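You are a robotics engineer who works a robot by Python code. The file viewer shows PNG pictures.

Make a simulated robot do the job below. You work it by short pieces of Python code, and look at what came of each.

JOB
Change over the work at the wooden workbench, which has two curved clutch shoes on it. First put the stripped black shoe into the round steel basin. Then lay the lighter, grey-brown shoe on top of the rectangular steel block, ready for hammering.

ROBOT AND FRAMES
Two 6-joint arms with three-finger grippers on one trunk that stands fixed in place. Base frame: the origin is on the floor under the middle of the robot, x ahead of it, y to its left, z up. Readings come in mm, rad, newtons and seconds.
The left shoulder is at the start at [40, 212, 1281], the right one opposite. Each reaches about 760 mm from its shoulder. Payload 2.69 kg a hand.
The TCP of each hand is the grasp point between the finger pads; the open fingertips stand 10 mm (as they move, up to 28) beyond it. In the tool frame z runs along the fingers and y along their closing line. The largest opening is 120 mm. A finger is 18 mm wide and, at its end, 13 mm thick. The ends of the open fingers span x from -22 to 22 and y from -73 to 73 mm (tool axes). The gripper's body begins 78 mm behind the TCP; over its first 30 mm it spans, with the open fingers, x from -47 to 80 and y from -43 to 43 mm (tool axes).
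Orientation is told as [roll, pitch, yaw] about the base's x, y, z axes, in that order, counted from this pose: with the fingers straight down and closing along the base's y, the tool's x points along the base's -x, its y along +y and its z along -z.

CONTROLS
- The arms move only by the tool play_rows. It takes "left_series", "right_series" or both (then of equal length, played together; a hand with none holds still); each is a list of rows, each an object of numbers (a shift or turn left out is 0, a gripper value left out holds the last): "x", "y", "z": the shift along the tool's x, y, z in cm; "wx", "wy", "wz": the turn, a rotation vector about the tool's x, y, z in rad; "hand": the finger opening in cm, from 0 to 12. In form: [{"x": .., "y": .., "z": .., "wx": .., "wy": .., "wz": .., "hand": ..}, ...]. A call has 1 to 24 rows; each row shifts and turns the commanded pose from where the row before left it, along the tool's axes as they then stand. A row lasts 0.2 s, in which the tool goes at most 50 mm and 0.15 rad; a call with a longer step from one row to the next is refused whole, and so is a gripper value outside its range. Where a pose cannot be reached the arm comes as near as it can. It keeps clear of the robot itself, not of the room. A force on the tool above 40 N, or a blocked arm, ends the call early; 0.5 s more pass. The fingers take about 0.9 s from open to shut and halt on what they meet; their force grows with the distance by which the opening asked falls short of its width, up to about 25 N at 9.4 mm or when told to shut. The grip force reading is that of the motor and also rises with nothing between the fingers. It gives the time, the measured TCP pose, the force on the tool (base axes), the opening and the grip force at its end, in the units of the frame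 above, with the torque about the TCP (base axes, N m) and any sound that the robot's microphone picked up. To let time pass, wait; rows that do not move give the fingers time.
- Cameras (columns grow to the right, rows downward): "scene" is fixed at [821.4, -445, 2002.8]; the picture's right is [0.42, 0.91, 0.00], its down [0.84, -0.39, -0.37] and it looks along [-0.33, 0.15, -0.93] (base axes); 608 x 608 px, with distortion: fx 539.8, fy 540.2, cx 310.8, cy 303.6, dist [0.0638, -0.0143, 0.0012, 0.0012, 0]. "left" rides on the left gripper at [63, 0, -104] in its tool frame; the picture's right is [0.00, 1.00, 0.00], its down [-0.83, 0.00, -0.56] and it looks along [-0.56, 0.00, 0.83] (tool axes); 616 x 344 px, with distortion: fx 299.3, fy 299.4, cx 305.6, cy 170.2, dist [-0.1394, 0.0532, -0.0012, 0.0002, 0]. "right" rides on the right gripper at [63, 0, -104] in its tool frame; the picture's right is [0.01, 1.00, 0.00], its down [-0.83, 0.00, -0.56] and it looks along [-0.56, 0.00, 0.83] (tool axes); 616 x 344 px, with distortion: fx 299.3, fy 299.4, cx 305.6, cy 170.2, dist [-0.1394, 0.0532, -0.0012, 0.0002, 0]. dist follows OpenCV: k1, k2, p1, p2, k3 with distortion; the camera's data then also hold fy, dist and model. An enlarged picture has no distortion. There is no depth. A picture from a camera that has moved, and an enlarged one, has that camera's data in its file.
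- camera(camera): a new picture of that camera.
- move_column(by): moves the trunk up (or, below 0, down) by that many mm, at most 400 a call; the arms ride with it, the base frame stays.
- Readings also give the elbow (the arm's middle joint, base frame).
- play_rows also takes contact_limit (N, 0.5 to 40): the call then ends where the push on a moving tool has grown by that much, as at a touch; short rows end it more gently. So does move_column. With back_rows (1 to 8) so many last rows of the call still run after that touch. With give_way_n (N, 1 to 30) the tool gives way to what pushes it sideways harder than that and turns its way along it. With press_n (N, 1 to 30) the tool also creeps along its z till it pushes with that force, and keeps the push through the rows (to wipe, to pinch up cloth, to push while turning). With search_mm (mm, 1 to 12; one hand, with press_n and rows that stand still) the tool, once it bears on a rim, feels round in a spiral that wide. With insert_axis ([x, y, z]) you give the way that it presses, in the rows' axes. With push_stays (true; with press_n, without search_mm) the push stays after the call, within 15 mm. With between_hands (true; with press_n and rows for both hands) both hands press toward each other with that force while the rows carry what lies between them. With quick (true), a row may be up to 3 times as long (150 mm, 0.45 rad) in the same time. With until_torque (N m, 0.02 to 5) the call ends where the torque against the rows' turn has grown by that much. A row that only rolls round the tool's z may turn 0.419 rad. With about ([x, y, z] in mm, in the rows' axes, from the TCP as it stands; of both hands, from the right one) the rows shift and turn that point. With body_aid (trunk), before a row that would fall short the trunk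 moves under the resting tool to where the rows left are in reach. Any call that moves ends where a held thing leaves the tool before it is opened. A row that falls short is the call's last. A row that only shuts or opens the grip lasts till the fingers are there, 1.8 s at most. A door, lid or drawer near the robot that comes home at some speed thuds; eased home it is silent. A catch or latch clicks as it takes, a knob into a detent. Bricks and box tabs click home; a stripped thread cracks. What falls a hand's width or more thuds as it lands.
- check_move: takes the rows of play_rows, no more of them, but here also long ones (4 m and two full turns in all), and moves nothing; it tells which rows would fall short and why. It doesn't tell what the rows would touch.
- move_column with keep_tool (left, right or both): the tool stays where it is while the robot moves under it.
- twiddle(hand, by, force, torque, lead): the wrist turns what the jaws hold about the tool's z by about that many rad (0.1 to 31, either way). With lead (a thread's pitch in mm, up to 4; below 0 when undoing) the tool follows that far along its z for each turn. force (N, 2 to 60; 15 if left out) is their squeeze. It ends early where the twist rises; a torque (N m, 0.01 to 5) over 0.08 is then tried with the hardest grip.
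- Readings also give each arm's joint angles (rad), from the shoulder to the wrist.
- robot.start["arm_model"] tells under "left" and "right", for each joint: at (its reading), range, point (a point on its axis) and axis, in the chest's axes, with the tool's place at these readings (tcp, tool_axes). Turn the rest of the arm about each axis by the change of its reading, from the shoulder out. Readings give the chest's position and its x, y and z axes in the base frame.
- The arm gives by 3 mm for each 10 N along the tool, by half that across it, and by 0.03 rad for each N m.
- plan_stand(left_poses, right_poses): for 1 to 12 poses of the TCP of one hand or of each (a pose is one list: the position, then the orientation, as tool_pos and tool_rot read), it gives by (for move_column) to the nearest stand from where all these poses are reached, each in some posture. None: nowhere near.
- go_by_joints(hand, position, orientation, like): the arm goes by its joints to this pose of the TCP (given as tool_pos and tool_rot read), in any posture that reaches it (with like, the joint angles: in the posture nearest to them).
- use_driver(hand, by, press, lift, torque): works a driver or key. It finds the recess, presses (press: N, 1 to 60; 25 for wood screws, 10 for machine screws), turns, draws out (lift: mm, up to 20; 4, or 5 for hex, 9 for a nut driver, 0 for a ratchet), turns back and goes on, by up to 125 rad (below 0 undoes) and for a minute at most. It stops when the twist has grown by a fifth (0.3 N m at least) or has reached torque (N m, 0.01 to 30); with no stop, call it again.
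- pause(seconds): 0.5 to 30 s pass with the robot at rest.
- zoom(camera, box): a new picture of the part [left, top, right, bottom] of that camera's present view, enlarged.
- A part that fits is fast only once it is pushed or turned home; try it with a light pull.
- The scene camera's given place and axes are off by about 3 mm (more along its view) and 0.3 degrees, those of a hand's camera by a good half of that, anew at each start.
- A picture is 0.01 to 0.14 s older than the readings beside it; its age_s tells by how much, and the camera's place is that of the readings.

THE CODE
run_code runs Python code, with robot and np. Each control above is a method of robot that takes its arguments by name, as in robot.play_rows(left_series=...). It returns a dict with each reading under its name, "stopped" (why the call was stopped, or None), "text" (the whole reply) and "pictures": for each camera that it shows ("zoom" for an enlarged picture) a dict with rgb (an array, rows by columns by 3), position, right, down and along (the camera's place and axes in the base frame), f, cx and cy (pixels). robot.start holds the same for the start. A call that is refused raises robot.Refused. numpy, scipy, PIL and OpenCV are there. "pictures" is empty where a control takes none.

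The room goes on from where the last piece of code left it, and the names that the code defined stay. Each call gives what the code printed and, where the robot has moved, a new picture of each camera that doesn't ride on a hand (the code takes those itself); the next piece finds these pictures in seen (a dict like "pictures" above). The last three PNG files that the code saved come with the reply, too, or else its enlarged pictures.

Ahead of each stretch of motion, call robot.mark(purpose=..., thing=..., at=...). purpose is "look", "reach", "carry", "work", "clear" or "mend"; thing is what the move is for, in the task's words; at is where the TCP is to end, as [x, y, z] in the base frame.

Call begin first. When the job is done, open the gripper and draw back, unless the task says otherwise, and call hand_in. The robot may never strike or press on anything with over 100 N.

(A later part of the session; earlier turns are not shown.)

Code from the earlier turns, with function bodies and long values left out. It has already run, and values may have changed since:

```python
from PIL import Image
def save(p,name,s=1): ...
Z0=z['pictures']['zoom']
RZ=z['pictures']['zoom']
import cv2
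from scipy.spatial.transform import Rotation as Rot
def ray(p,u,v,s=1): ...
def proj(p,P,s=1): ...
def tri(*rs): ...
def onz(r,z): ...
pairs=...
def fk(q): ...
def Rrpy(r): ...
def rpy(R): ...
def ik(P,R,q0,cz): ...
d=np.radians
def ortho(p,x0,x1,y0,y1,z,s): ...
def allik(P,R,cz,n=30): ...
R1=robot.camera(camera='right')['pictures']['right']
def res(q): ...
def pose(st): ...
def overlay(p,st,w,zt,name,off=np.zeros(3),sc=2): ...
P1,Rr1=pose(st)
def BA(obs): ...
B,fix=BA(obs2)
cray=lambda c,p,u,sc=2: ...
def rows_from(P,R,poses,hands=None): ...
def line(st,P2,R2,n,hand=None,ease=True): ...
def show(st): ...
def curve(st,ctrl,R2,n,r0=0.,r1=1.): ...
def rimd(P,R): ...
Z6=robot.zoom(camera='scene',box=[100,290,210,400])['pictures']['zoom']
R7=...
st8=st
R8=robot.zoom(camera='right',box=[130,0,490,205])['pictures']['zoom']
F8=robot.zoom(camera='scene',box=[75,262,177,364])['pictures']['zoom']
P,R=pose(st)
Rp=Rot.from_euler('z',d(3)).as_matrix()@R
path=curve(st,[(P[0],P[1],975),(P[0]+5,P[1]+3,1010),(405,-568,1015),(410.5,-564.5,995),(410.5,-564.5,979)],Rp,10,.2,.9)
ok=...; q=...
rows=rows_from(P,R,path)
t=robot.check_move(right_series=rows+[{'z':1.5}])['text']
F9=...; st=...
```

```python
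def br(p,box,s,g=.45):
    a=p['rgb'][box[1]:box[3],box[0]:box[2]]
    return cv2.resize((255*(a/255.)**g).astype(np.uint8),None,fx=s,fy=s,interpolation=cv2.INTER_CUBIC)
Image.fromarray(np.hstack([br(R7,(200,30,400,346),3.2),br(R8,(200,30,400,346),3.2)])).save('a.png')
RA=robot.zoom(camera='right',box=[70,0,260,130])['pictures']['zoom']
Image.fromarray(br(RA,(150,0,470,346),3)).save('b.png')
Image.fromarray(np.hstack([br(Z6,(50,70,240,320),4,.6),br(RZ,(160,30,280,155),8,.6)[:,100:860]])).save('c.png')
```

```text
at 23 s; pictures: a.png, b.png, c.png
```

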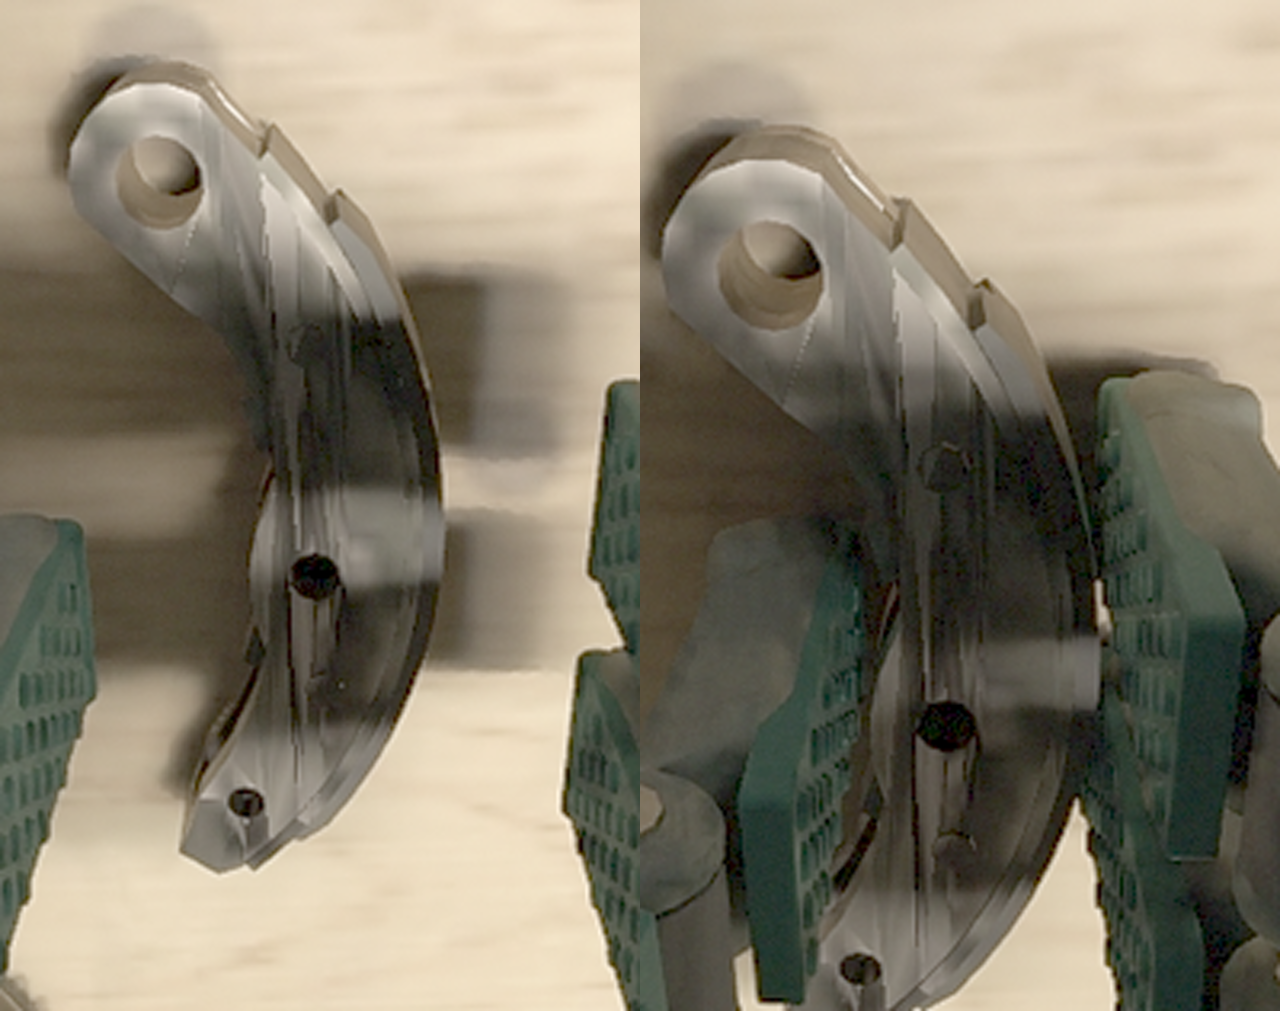

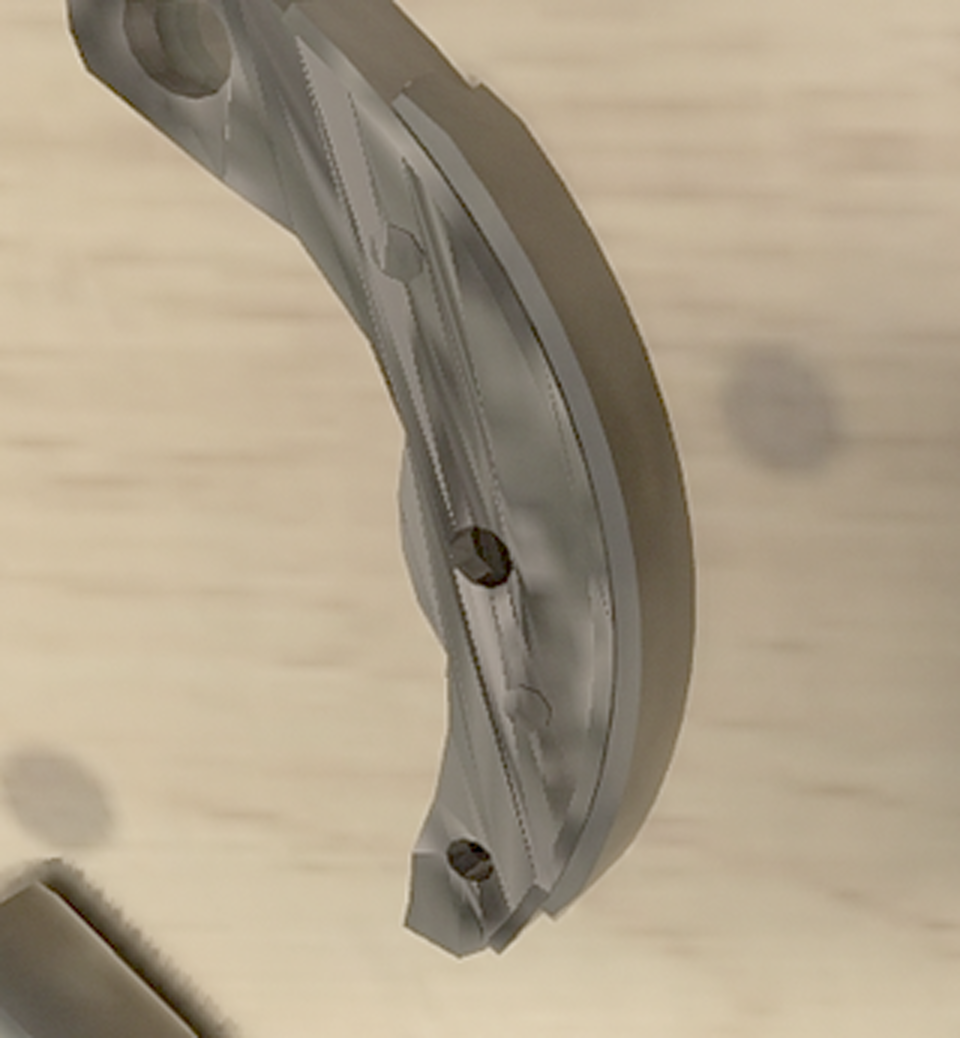

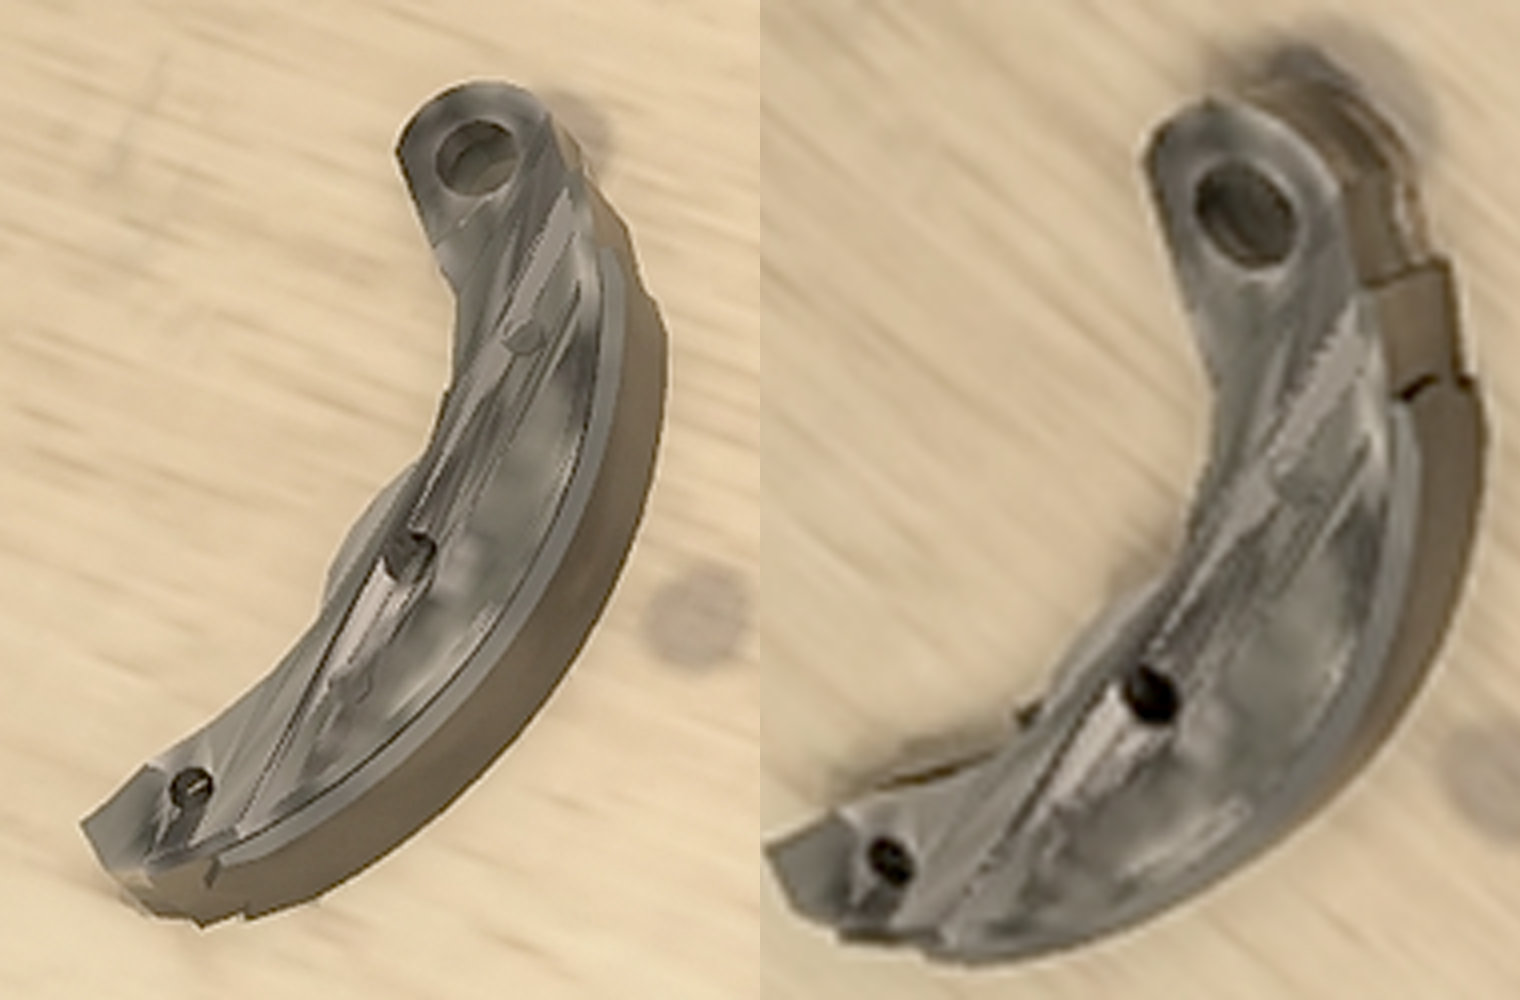

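```python
def ra(u,v): return ray(fix('h',RA),u+450,v,3)
def r7(u,v): return ray(fix('h',R7),u+640,v+96,3.2)
def r8(u,v): return ray(fix('h',R8),u,v+96,3.2)
def z6(u,v): return ray(fix('s',Z6),u+200,v+280,4)
print('mid',onz(z6(411,556),915.5),onz(r7(315,576),915.5),onz(r8(946,726),915.5),onz(ra(481,556),915.5))
print('end',onz(z6(192,789),915),onz(r7(245,802),915),onz(r8(860,969),915),onz(ra(470,860),915))
print('eye',onz(z6(477,157),915),onz(r7(159,182),915),onz(r8(770,275),915),onz(ra(177,40),915))
print('knot',tri(z6(699,616),ra(781,408)))
for n,(a,b,c,e) in {'lining top':((615,252),(338,221),(983,325),(410,96)),'lining bot':((660,297),(342,189),(988,280),(480,84))}.items():
    print(n,tri(z6(*a),r7(*b)),tri(z6(*a),r8(*c)))
print('end now',tri(ray(fix('s',F9),62,483,1.5),ra(470,860)))
P8,Rr8=pose(st8)
print('tips',Rr8.T@(onz(r8(1100,385),904.6)-P8),Rr8.T@(onz(r8(862,530),904.6)-P8))
Image.fromarray(np.hstack([ortho(fix('h',p),265,355,-685,-595,915,5) for p in (R7,R8,RA)])).save('c.png')
overlay(fix('s',F8),st8,21.9,26.7,'b.png')
print(st8['text'])
```

```text
mid [ 319.4  -633.85  915.5 ] [ 318.65 -633.93  915.5 ] [ 320.28 -633.34  915.5 ] [ 319.27 -635.28  915.5 ]
end [ 332.95 -659.99  915.  ] [ 332.26 -660.22  915.  ] [ 333.21 -660.17  915.  ] [ 332.93 -661.49  915.  ]
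eye [ 282.56 -615.58  915.  ] [ 282.14 -615.67  915.  ] [ 284.25 -613.75  915.  ] [ 282.62 -617.55  915.  ]
knot (array([ 328.55, -613.45,  896.96]), [np.float64(0.1595167914705403), np.float64(0.159516791470413)])
lining top (array([ 296.52, -607.05,  912.86]), [np.float64(0.22345056044244588), np.float64(0.22345056044220343)]) (array([ 298.27, -605.79,  916.29]), [np.float64(0.5284786740161581), np.float64(0.5284786740159866)])
lining bot (array([ 296.63, -606.5 ,  899.89]), [np.float64(0.26769427514553107), np.float64(0.2676942751456967)]) (array([ 298.53, -605.21,  903.75]), [np.float64(0.4439691939915868), np.float64(0.4439691939916997)])
end now (array([ 332.81, -662.61,  913.22]), [np.float64(0.07524410850939878), np.float64(0.07524410850953006)])
tips [21.04 10.44 26.56] [  7.75 -10.32  26.58]
t: 21.4
left_tool_pos: [553.4, 213.0, 1023.2]
left_tool_rot: [-0.001, 0.0, 0.001]
left_contact_force: [0.2, -0.5, 0.4]
left_mean force: [-0.03, -0.12, -0.1]
left_torque: [-0.01, 0.02, -0.01]
left_grip_width: 120.1
left_gripper_force: 0.0
left_joint angles: [1.147, 0.0, 0.0, 0.787, 0.0, -1.934, 0.0]
left_elbow: [323.0, 211.3, 1185.0]
right_tool_pos: [317.9, -626.9, 931.2]
right_tool_rot: [0.0, -0.002, -0.826]
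right_contact_force: [-0.2, 0.5, -0.5]
right_mean force: [0.01, -0.1, 0.15]
right_torque: [0.0, -0.01, 0.0]
right_grip_width: 21.9
right_gripper_force: 25.5
right_joint angles: [0.553, 1.018, 0.0, 0.744, 0.81, -1.595, 0.148]
right_elbow: [140.9, -461.5, 1165.8]
right joints allow a turn about the tool's z of: [2.793, -3.142]
trunk travel left (down, up): [-408.0, 89.0]
chest position: [0.2, -0.1, 1279.7]
chest axes: [[1.0, 0.0, -0.0003], [0.0, 1.0, 0.0004], [0.0003, -0.0004, 1.0]]
at 23 s; pictures: c.png, b.png
```

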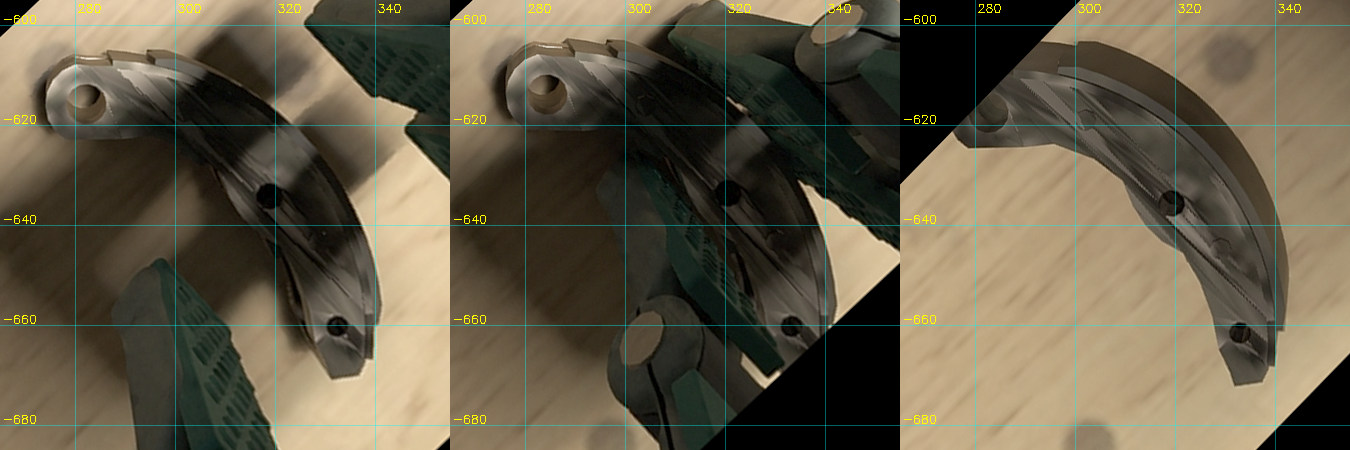

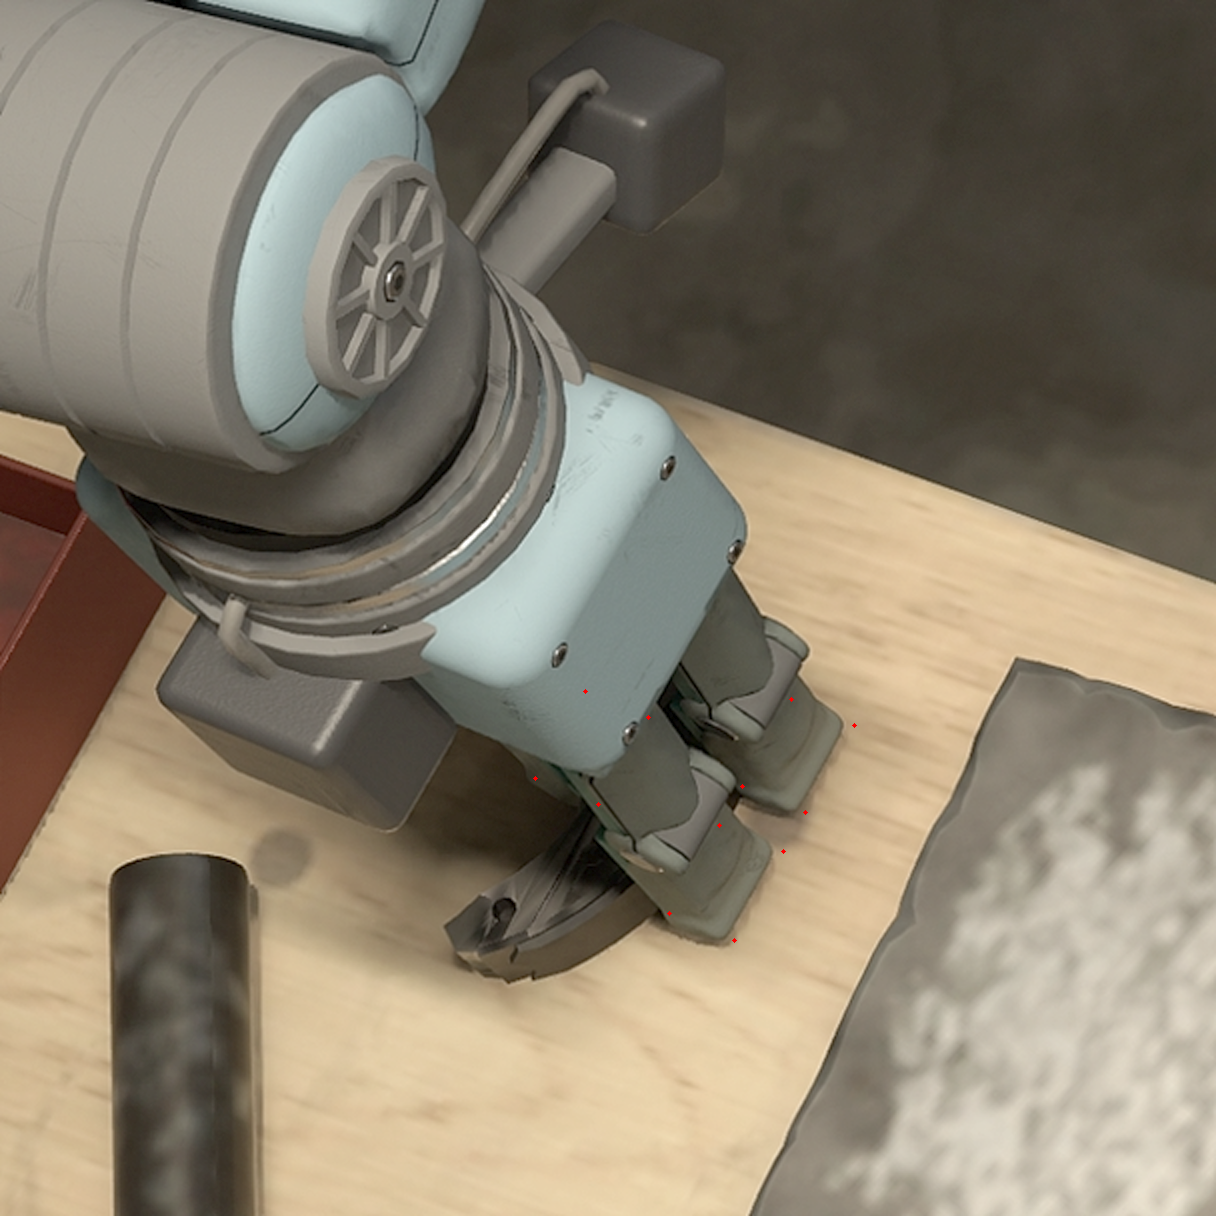

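```python
Rg3=Rrpy(d([0,0,-47]))
path=curve(st,[(340,-616,1005),(319.5,-630,985),(319.5,-630,946)],Rg3,7)
robot.mark(purpose='mend',thing='grey-brown shoe',at=[319.5,-630,926.5])
st=robot.play_rows(right_series=rows_from(*pose(st),path,[4.6]*7));show(st)
R10=robot.zoom(camera='right',box=[130,15,490,220])['pictures']['zoom'];overlay(fix('h',R10),st,st['right_grip_width'],26.7,'a.png')
R10b=robot.zoom(camera='right',box=[220,65,400,165])['pictures']['zoom'];Image.fromarray(br(R10b,(0,0,616,346),2,.4)).save('c.png')
F10=robot.zoom(camera='scene',box=[75,262,177,364])['pictures']['zoom'];overlay(fix('s',F10),st,st['right_grip_width'],26.7,'b.png')
P,R=pose(st);print(R.T@(R10['position']-P),R.T@R10['along'])
```

```text
t: 25.1
right_tool_pos: [317.7, -629.4, 944.4]
right_tool_rot: [0.004, -0.003, -0.816]
right_contact_force: [-1.0, 1.1, 0.5]
right_torque: [0.01, 0.01, -0.02]
right_grip_width: 46.4
right_gripper_force: 0.0
right_joint angles: [0.552, 1.042, 0.0, 0.778, 0.831, -1.63, 0.15]
right_elbow: [142.8, -464.3, 1167.8]
right joints allow a turn about the tool's z of: [2.793, -3.142]
trunk travel left (down, up): [-407.0, 90.0]
chest position: [-0.2, -0.7, 1280.1] 
stopped: None
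[  64.08    1.28 -106.19] [-0.56  0.    0.83]
at 25 s; pictures: scene, a.png, c.png, b.png
```

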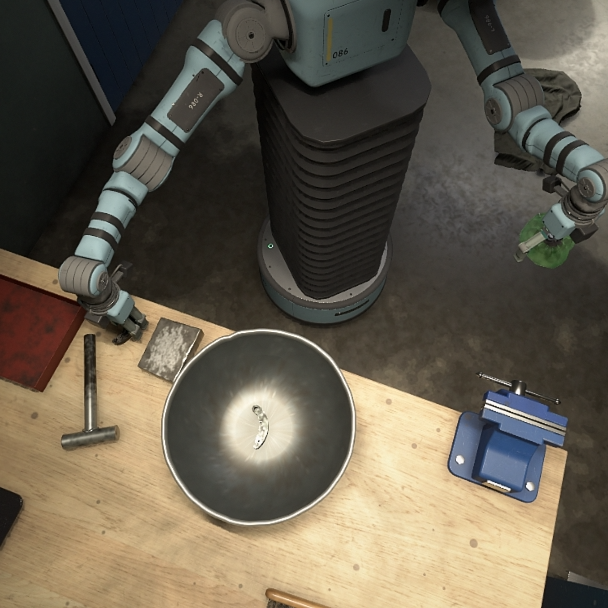

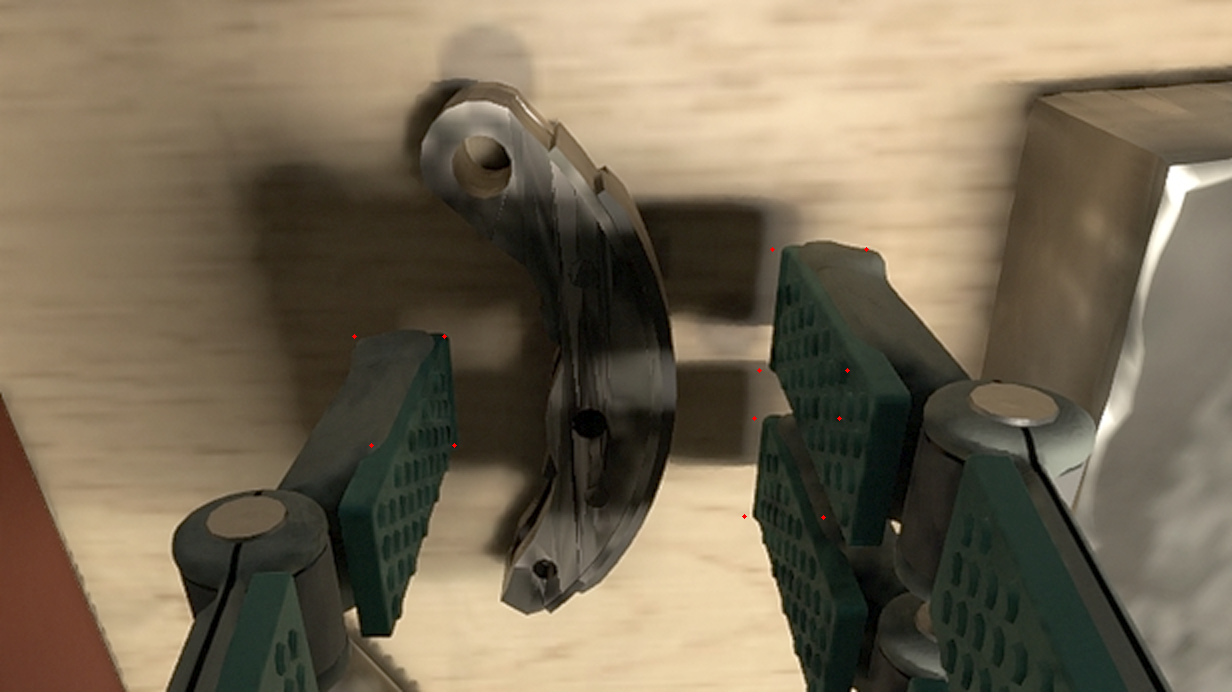

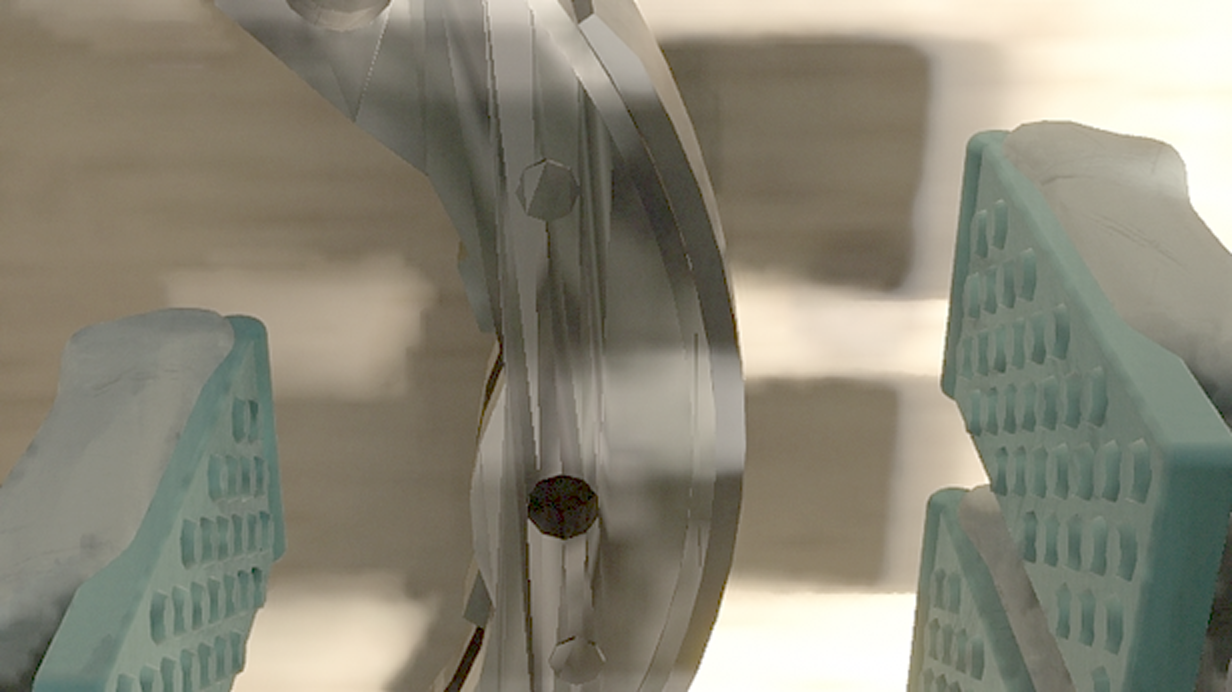

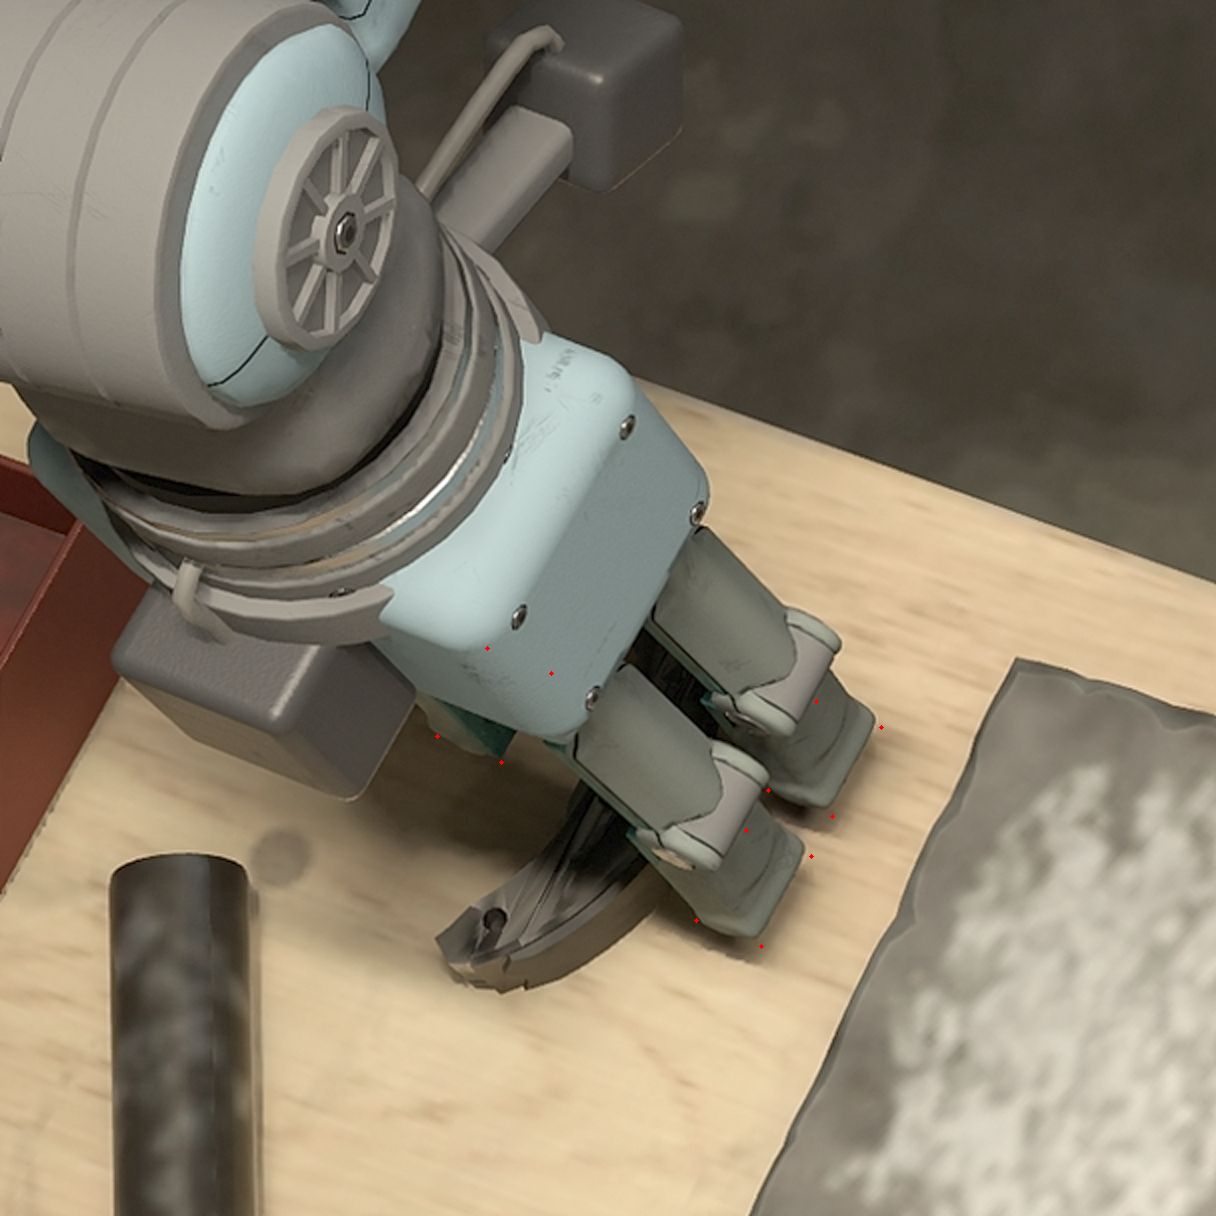

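```python
c1=fix('h',R1)
def toolcam(p):
    q=dict(p);q['position']=Rr1.T@(c1['position']-P1)
    for a in('right','down','along'): q[a]=Rr1.T@c1[a]
    return q
tc=toolcam(R10b);print(tc['position'])
for n,u,z in [('tipL a',(268,320),26.6),('tipL b',(286,555),26.6),('tipR a',(968,133),26.6),('tipR b',(941,393),26.6),('tipR c',(928,492),26.6),('bulge',(471,495),30),('lug1a',(457,258),37),('lug1b',(480,330),37),('lug2a',(500,345),44),('lug2b',(464,620),37),('o1',(729,300),32),('o2',(743,400),32),('o3',(745,450),32),('o4',(743,500),32),('o5',(727,600),32),('o6',(700,685),32),('o0',(703,200),32)]:
    print(n,onz(ray(tc,*u,2),z))
tc=toolcam(R10)
for n,u in [('eye end',(475,100)),('tip',(528,613))]: print(n,onz(ray(tc,*u,2),30))
```

```text
[  61.88   -0.72 -100.5 ]
tipL a [  9.35 -22.72  26.6 ]
tipL b [ -8.8 -23.   26.6]
tipR a [22.22 23.27 26.6 ]
tipR b [ 4.17 23.37 26.6 ]
tipR c [-3.47 23.21 26.6 ]
bulge [-5.61 -9.6  30.  ]
lug1a [  9.83 -10.51  37.  ]
lug1b [ 4.33 -9.01 37.  ]
lug2a [ 0.17 -7.91 44.  ]
lug2b [-20.47 -10.98  37.  ]
o1 [ 8.73  8.82 32.  ]
o2 [ 1.12 10.15 32.  ]
o3 [-2.87 10.48 32.  ]
o4 [-6.97 10.52 32.  ]
o5 [-15.6    9.69  32.  ]
o6 [-23.38   7.87  32.  ]
o0 [15.9   6.75 32.  ]
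eye end [ 39.89 -17.34  30.  ]
tip [-44.25 -14.03  30.  ]
at 25 s; pictures: none, as the robot has not moved
```

```python
rows=[{'x':-.25,'z':.6,'y':.02},{'x':-.2,'z':.6,'y':.01}]+[{'z':.2}]*5+[{'z':-.12}]
st=robot.play_rows(right_series=rows,contact_limit=3,back_rows=1);show(st)
F11=robot.zoom(camera='scene',box=[75,262,177,364])['pictures']['zoom'];overlay(fix('s',F11),st,st['right_grip_width'],26.7,'b.png')
R11=robot.zoom(camera='right',box=[130,15,490,220])['pictures']['zoom'];Image.fromarray(br(R11,(0,0,616,346),2,.5)).save('a.png')
```

```text
t: 27.6
right_tool_pos: [323.0, -631.9, 928.5]
right_tool_rot: [0.002, -0.003, -0.816]
right_contact_force: [0.0, 0.5, 0.1]
right_torque: [0.03, -0.04, -0.01]
right_grip_width: 46.4
right_gripper_force: 0.0
right_joint angles: [0.625, 0.998, 0.0, 0.656, 0.75, -1.576, 0.087]
right_elbow: [155.6, -458.7, 1167.0]
right joints allow a turn about the tool's z of: [2.793, -2.967]
a touch in row 7; it went on from row 8
trunk travel left (down, up): [-407.0, 90.0]
chest position: [-0.2, -0.9, 1280.1] 
stopped: None
at 28 s; pictures: scene, b.png, a.png
```

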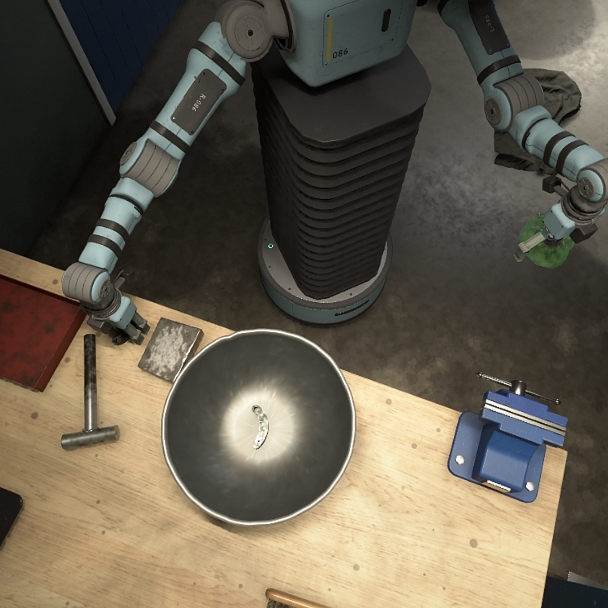

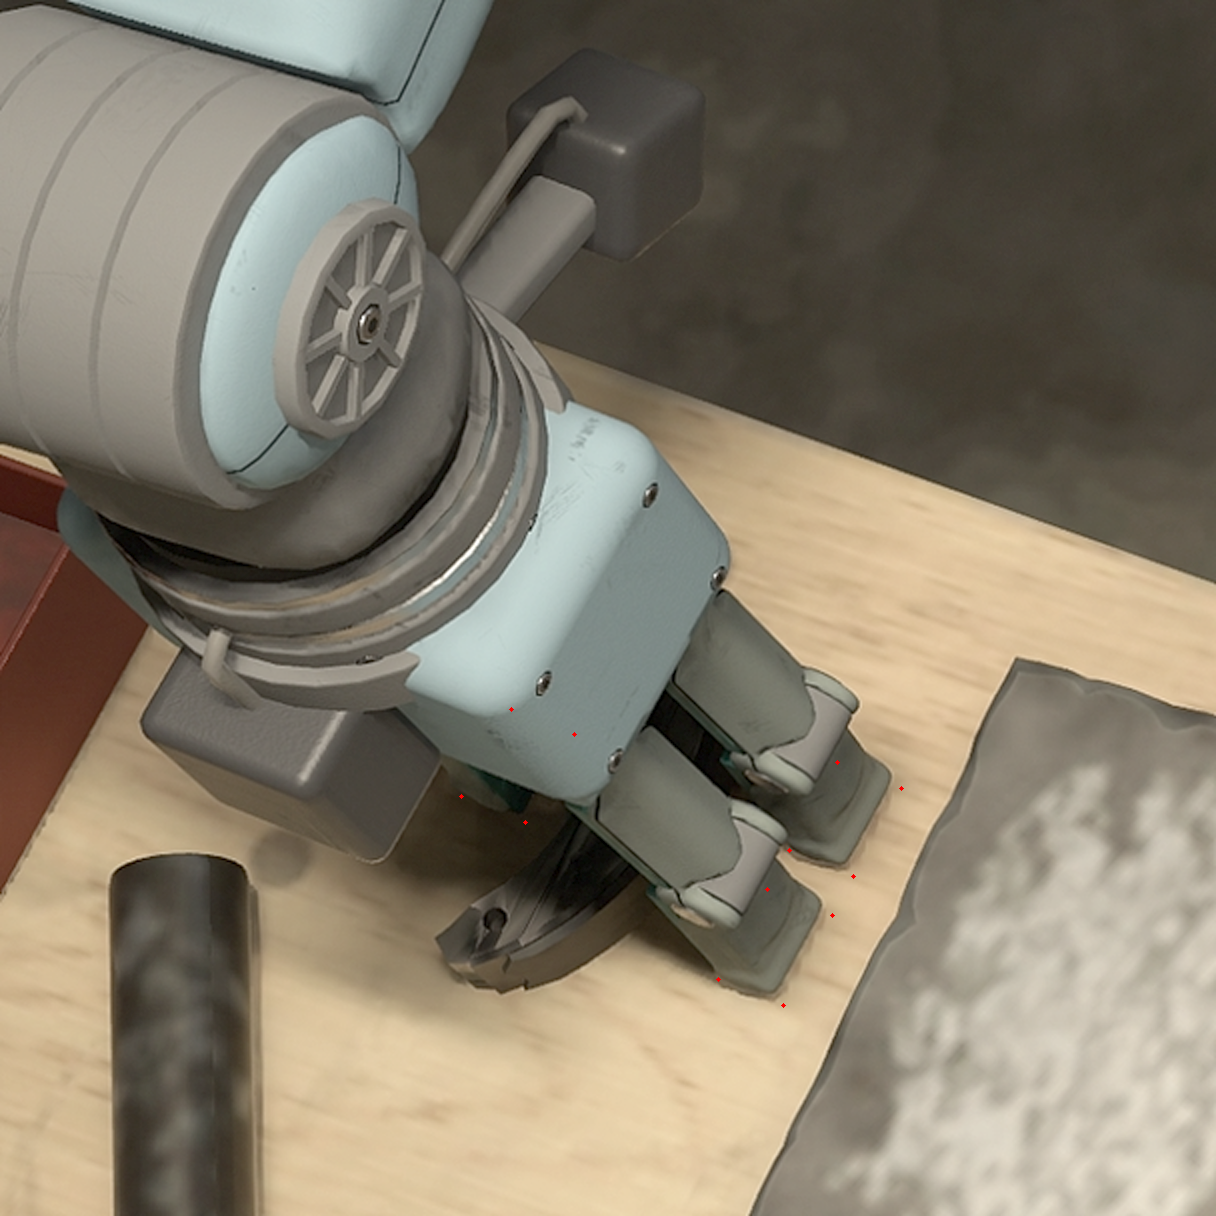

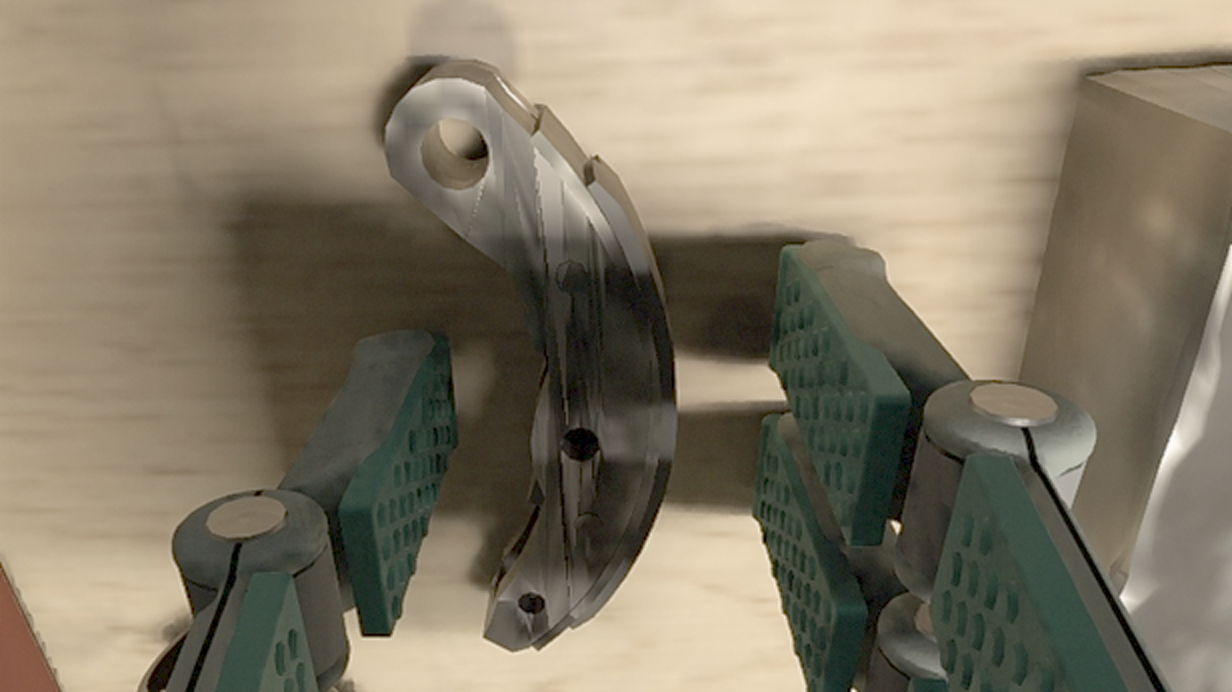

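```python
st=robot.play_rows(right_series=[{'hand':0}]);show(st);st12=st
R12=robot.zoom(camera='right',box=[130,15,490,220])['pictures']['zoom']
robot.mark(purpose='carry',thing='grey-brown shoe',at=[411.5,-565.5,967])
st=robot.play_rows(right_series=[{'z':-.2},{'z':-.4},{'z':-.5},{'z':-.4}]);show(st)
R13=robot.zoom(camera='right',box=[130,15,490,220])['pictures']['zoom']
Image.fromarray(np.hstack([br(p,(180,0,420,346),3,.5) for p in (R12,R13)])).save('a.png')
F13=robot.zoom(camera='scene',box=[75,262,177,364])['pictures']['zoom'];save(F13,'b.png',1.5)
```

```text
t: 28.4
right_tool_pos: [322.6, -631.8, 928.9]
right_tool_rot: [0.002, -0.003, -0.825]
right_contact_force: [-1.0, -0.7, -0.6]
right_mean force: [-0.19, -0.42, 0.45]
right_torque: [-0.01, 0.06, -0.04]
right_grip_width: 21.7
right_gripper_force: 24.7
right_joint angles: [0.621, 1.0, 0.0, 0.661, 0.756, -1.578, 0.099]
right_elbow: [153.3, -460.5, 1168.9]
right joints allow a turn about the tool's z of: [2.793, -2.967]
trunk travel left (down, up): [-407.0, 90.0]
chest position: [-0.1, -0.9, 1280.1] 
stopped: None
t: 29.6
right_tool_pos: [323.9, -630.5, 943.2]
right_tool_rot: [0.004, -0.003, -0.824]
right_contact_force: [0.3, -0.1, -1.5]
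right_torque: [-0.03, -0.04, 0.0]
right_grip_width: 21.7
right_gripper_force: 25.1
right_joint angles: [0.618, 1.019, 0.0, 0.714, 0.771, -1.623, 0.122]
right_elbow: [149.8, -463.0, 1172.5]
right joints allow a turn about the tool's z of: [2.793, -3.142]
trunk travel left (down, up): [-407.0, 90.0]
chest position: [-0.0, -1.1, 1280.1] 
stopped: None
at 30 s; pictures: scene, a.png, b.png
```

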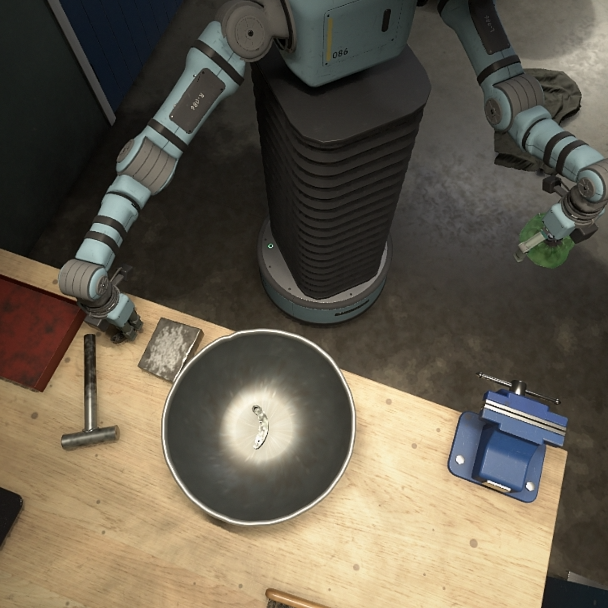

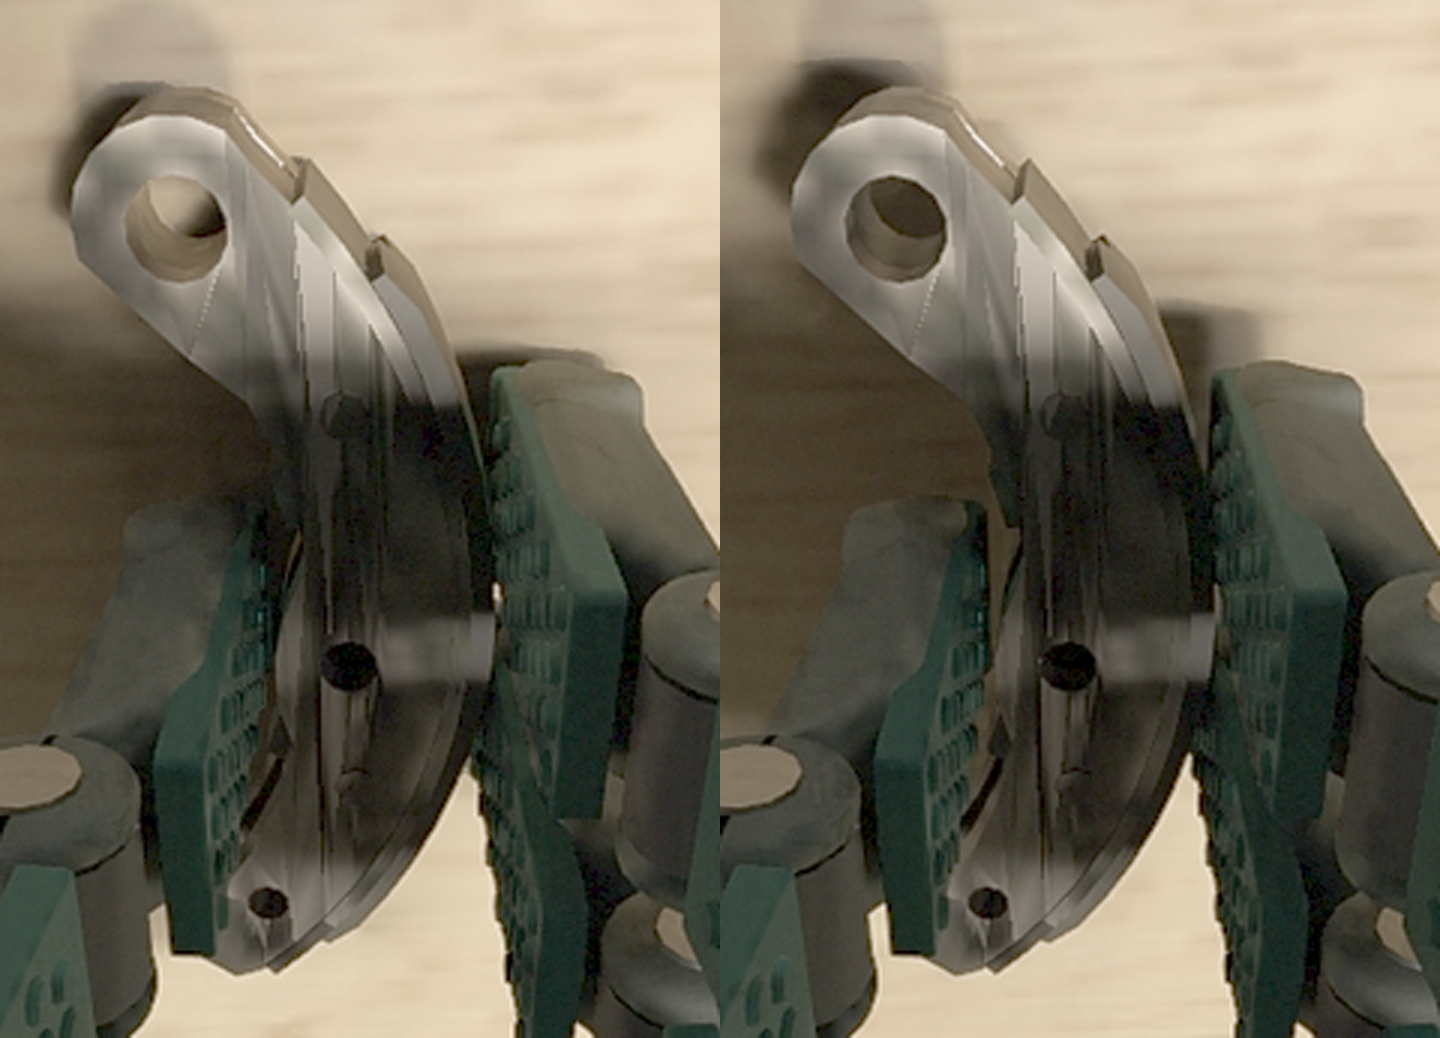

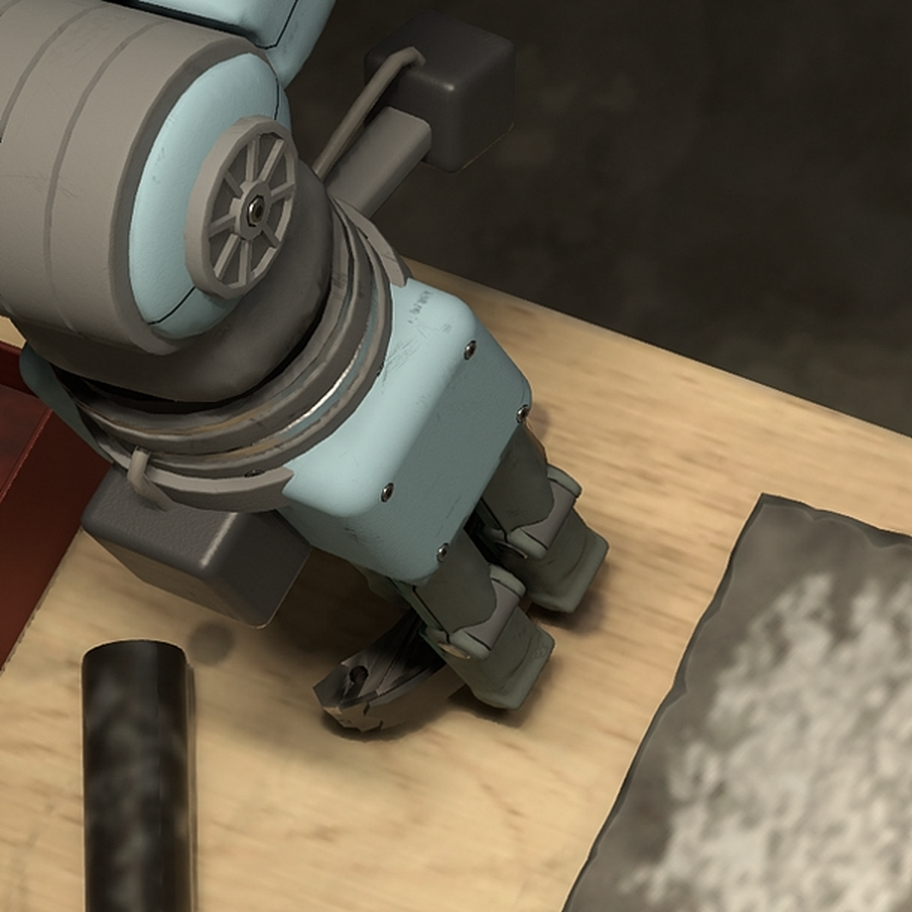

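```python
P,R=pose(st)
Rp=Rot.from_euler('z',d(3)).as_matrix()@pose(st12)[1]
path=curve(st,[(P[0],P[1],975),(P[0]+5,P[1]+3,995),(406,-569,997),(411.5,-565.5,988),(411.5,-565.5,976)],Rp,12,.2,.9)
for p,r in path: print(p)
rows=rows_from(P,R,path)
t=robot.check_move(right_series=rows+[{'z':1.5}])['text'];print(t)
if 'every row is in reach' in t:
    st=robot.play_rows(right_series=rows);show(st)
    if st['stopped'] is None:
        st=robot.play_rows(right_series=[{'z':.2}]*8,contact_limit=2.5);show(st)
    R14=robot.camera(camera='right')['pictures']['right'];save(R14,'a.png',2)
    F14=robot.zoom(camera='scene',box=[110,285,212,387])['pictures']['zoom'];save(F14,'b.png',1.5)
```

```text
[ 323.91 -630.49  946.28]
[ 324.06 -630.4   954.8 ]
[ 324.97 -629.79  967.62]
[ 329.7  -626.45  982.47]
[ 342.46 -617.04  991.02]
[ 357.75 -605.56  994.21]
[ 373.21 -593.9   995.34]
[ 387.84 -582.89  995.07]
[ 400.67 -573.3   993.23]
[ 409.58 -566.83  987.2 ]
[ 411.43 -565.55  979.08]
[ 411.5 -565.5  976. ]
every row is in reach
t: 32.4
right_tool_pos: [411.3, -565.1, 978.1]
right_tool_rot: [0.001, -0.004, -0.768]
right_contact_force: [0.4, 0.6, -1.2]
right_torque: [0.0, 0.04, 0.02]
right_grip_width: 21.7
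right_gripper_force: 24.7
right_joint angles: [0.909, 0.801, 0.0, 0.714, 0.468, -1.761, 0.182]
right_elbow: [219.8, -422.4, 1175.1]
right joints allow a turn about the tool's z of: [2.793, -3.142]
trunk travel left (down, up): [-407.0, 90.0]
chest position: [-0.1, -1.1, 1280.1] 
stopped: None
t: 34.1
right_tool_pos: [410.5, -565.4, 969.2]
right_tool_rot: [0.002, -0.004, -0.769]
right_contact_force: [0.0, -0.2, -1.8]
right_torque: [-0.02, -0.01, -0.01]
right_grip_width: 21.7
right_gripper_force: 24.8
right_joint angles: [0.897, 0.798, 0.0, 0.7, 0.471, -1.737, 0.18]
right_elbow: [216.2, -419.3, 1176.7]
right joints allow a turn about the tool's z of: [2.793, -3.142]
trunk travel left (down, up): [-407.0, 90.0]
chest position: [0.8, -1.2, 1280.0]
stopped in row 6 (right hand): the force on the tool changed by as much as was asked; the commanded pose now lies on the row's line, as far along as the tool got 
stopped: stopped in row 6 (right hand): the force on the tool changed by as much as was asked; the commanded pose now lies on the row's line, as far along as the tool got
at 34 s; pictures: scene, a.png, b.png
```

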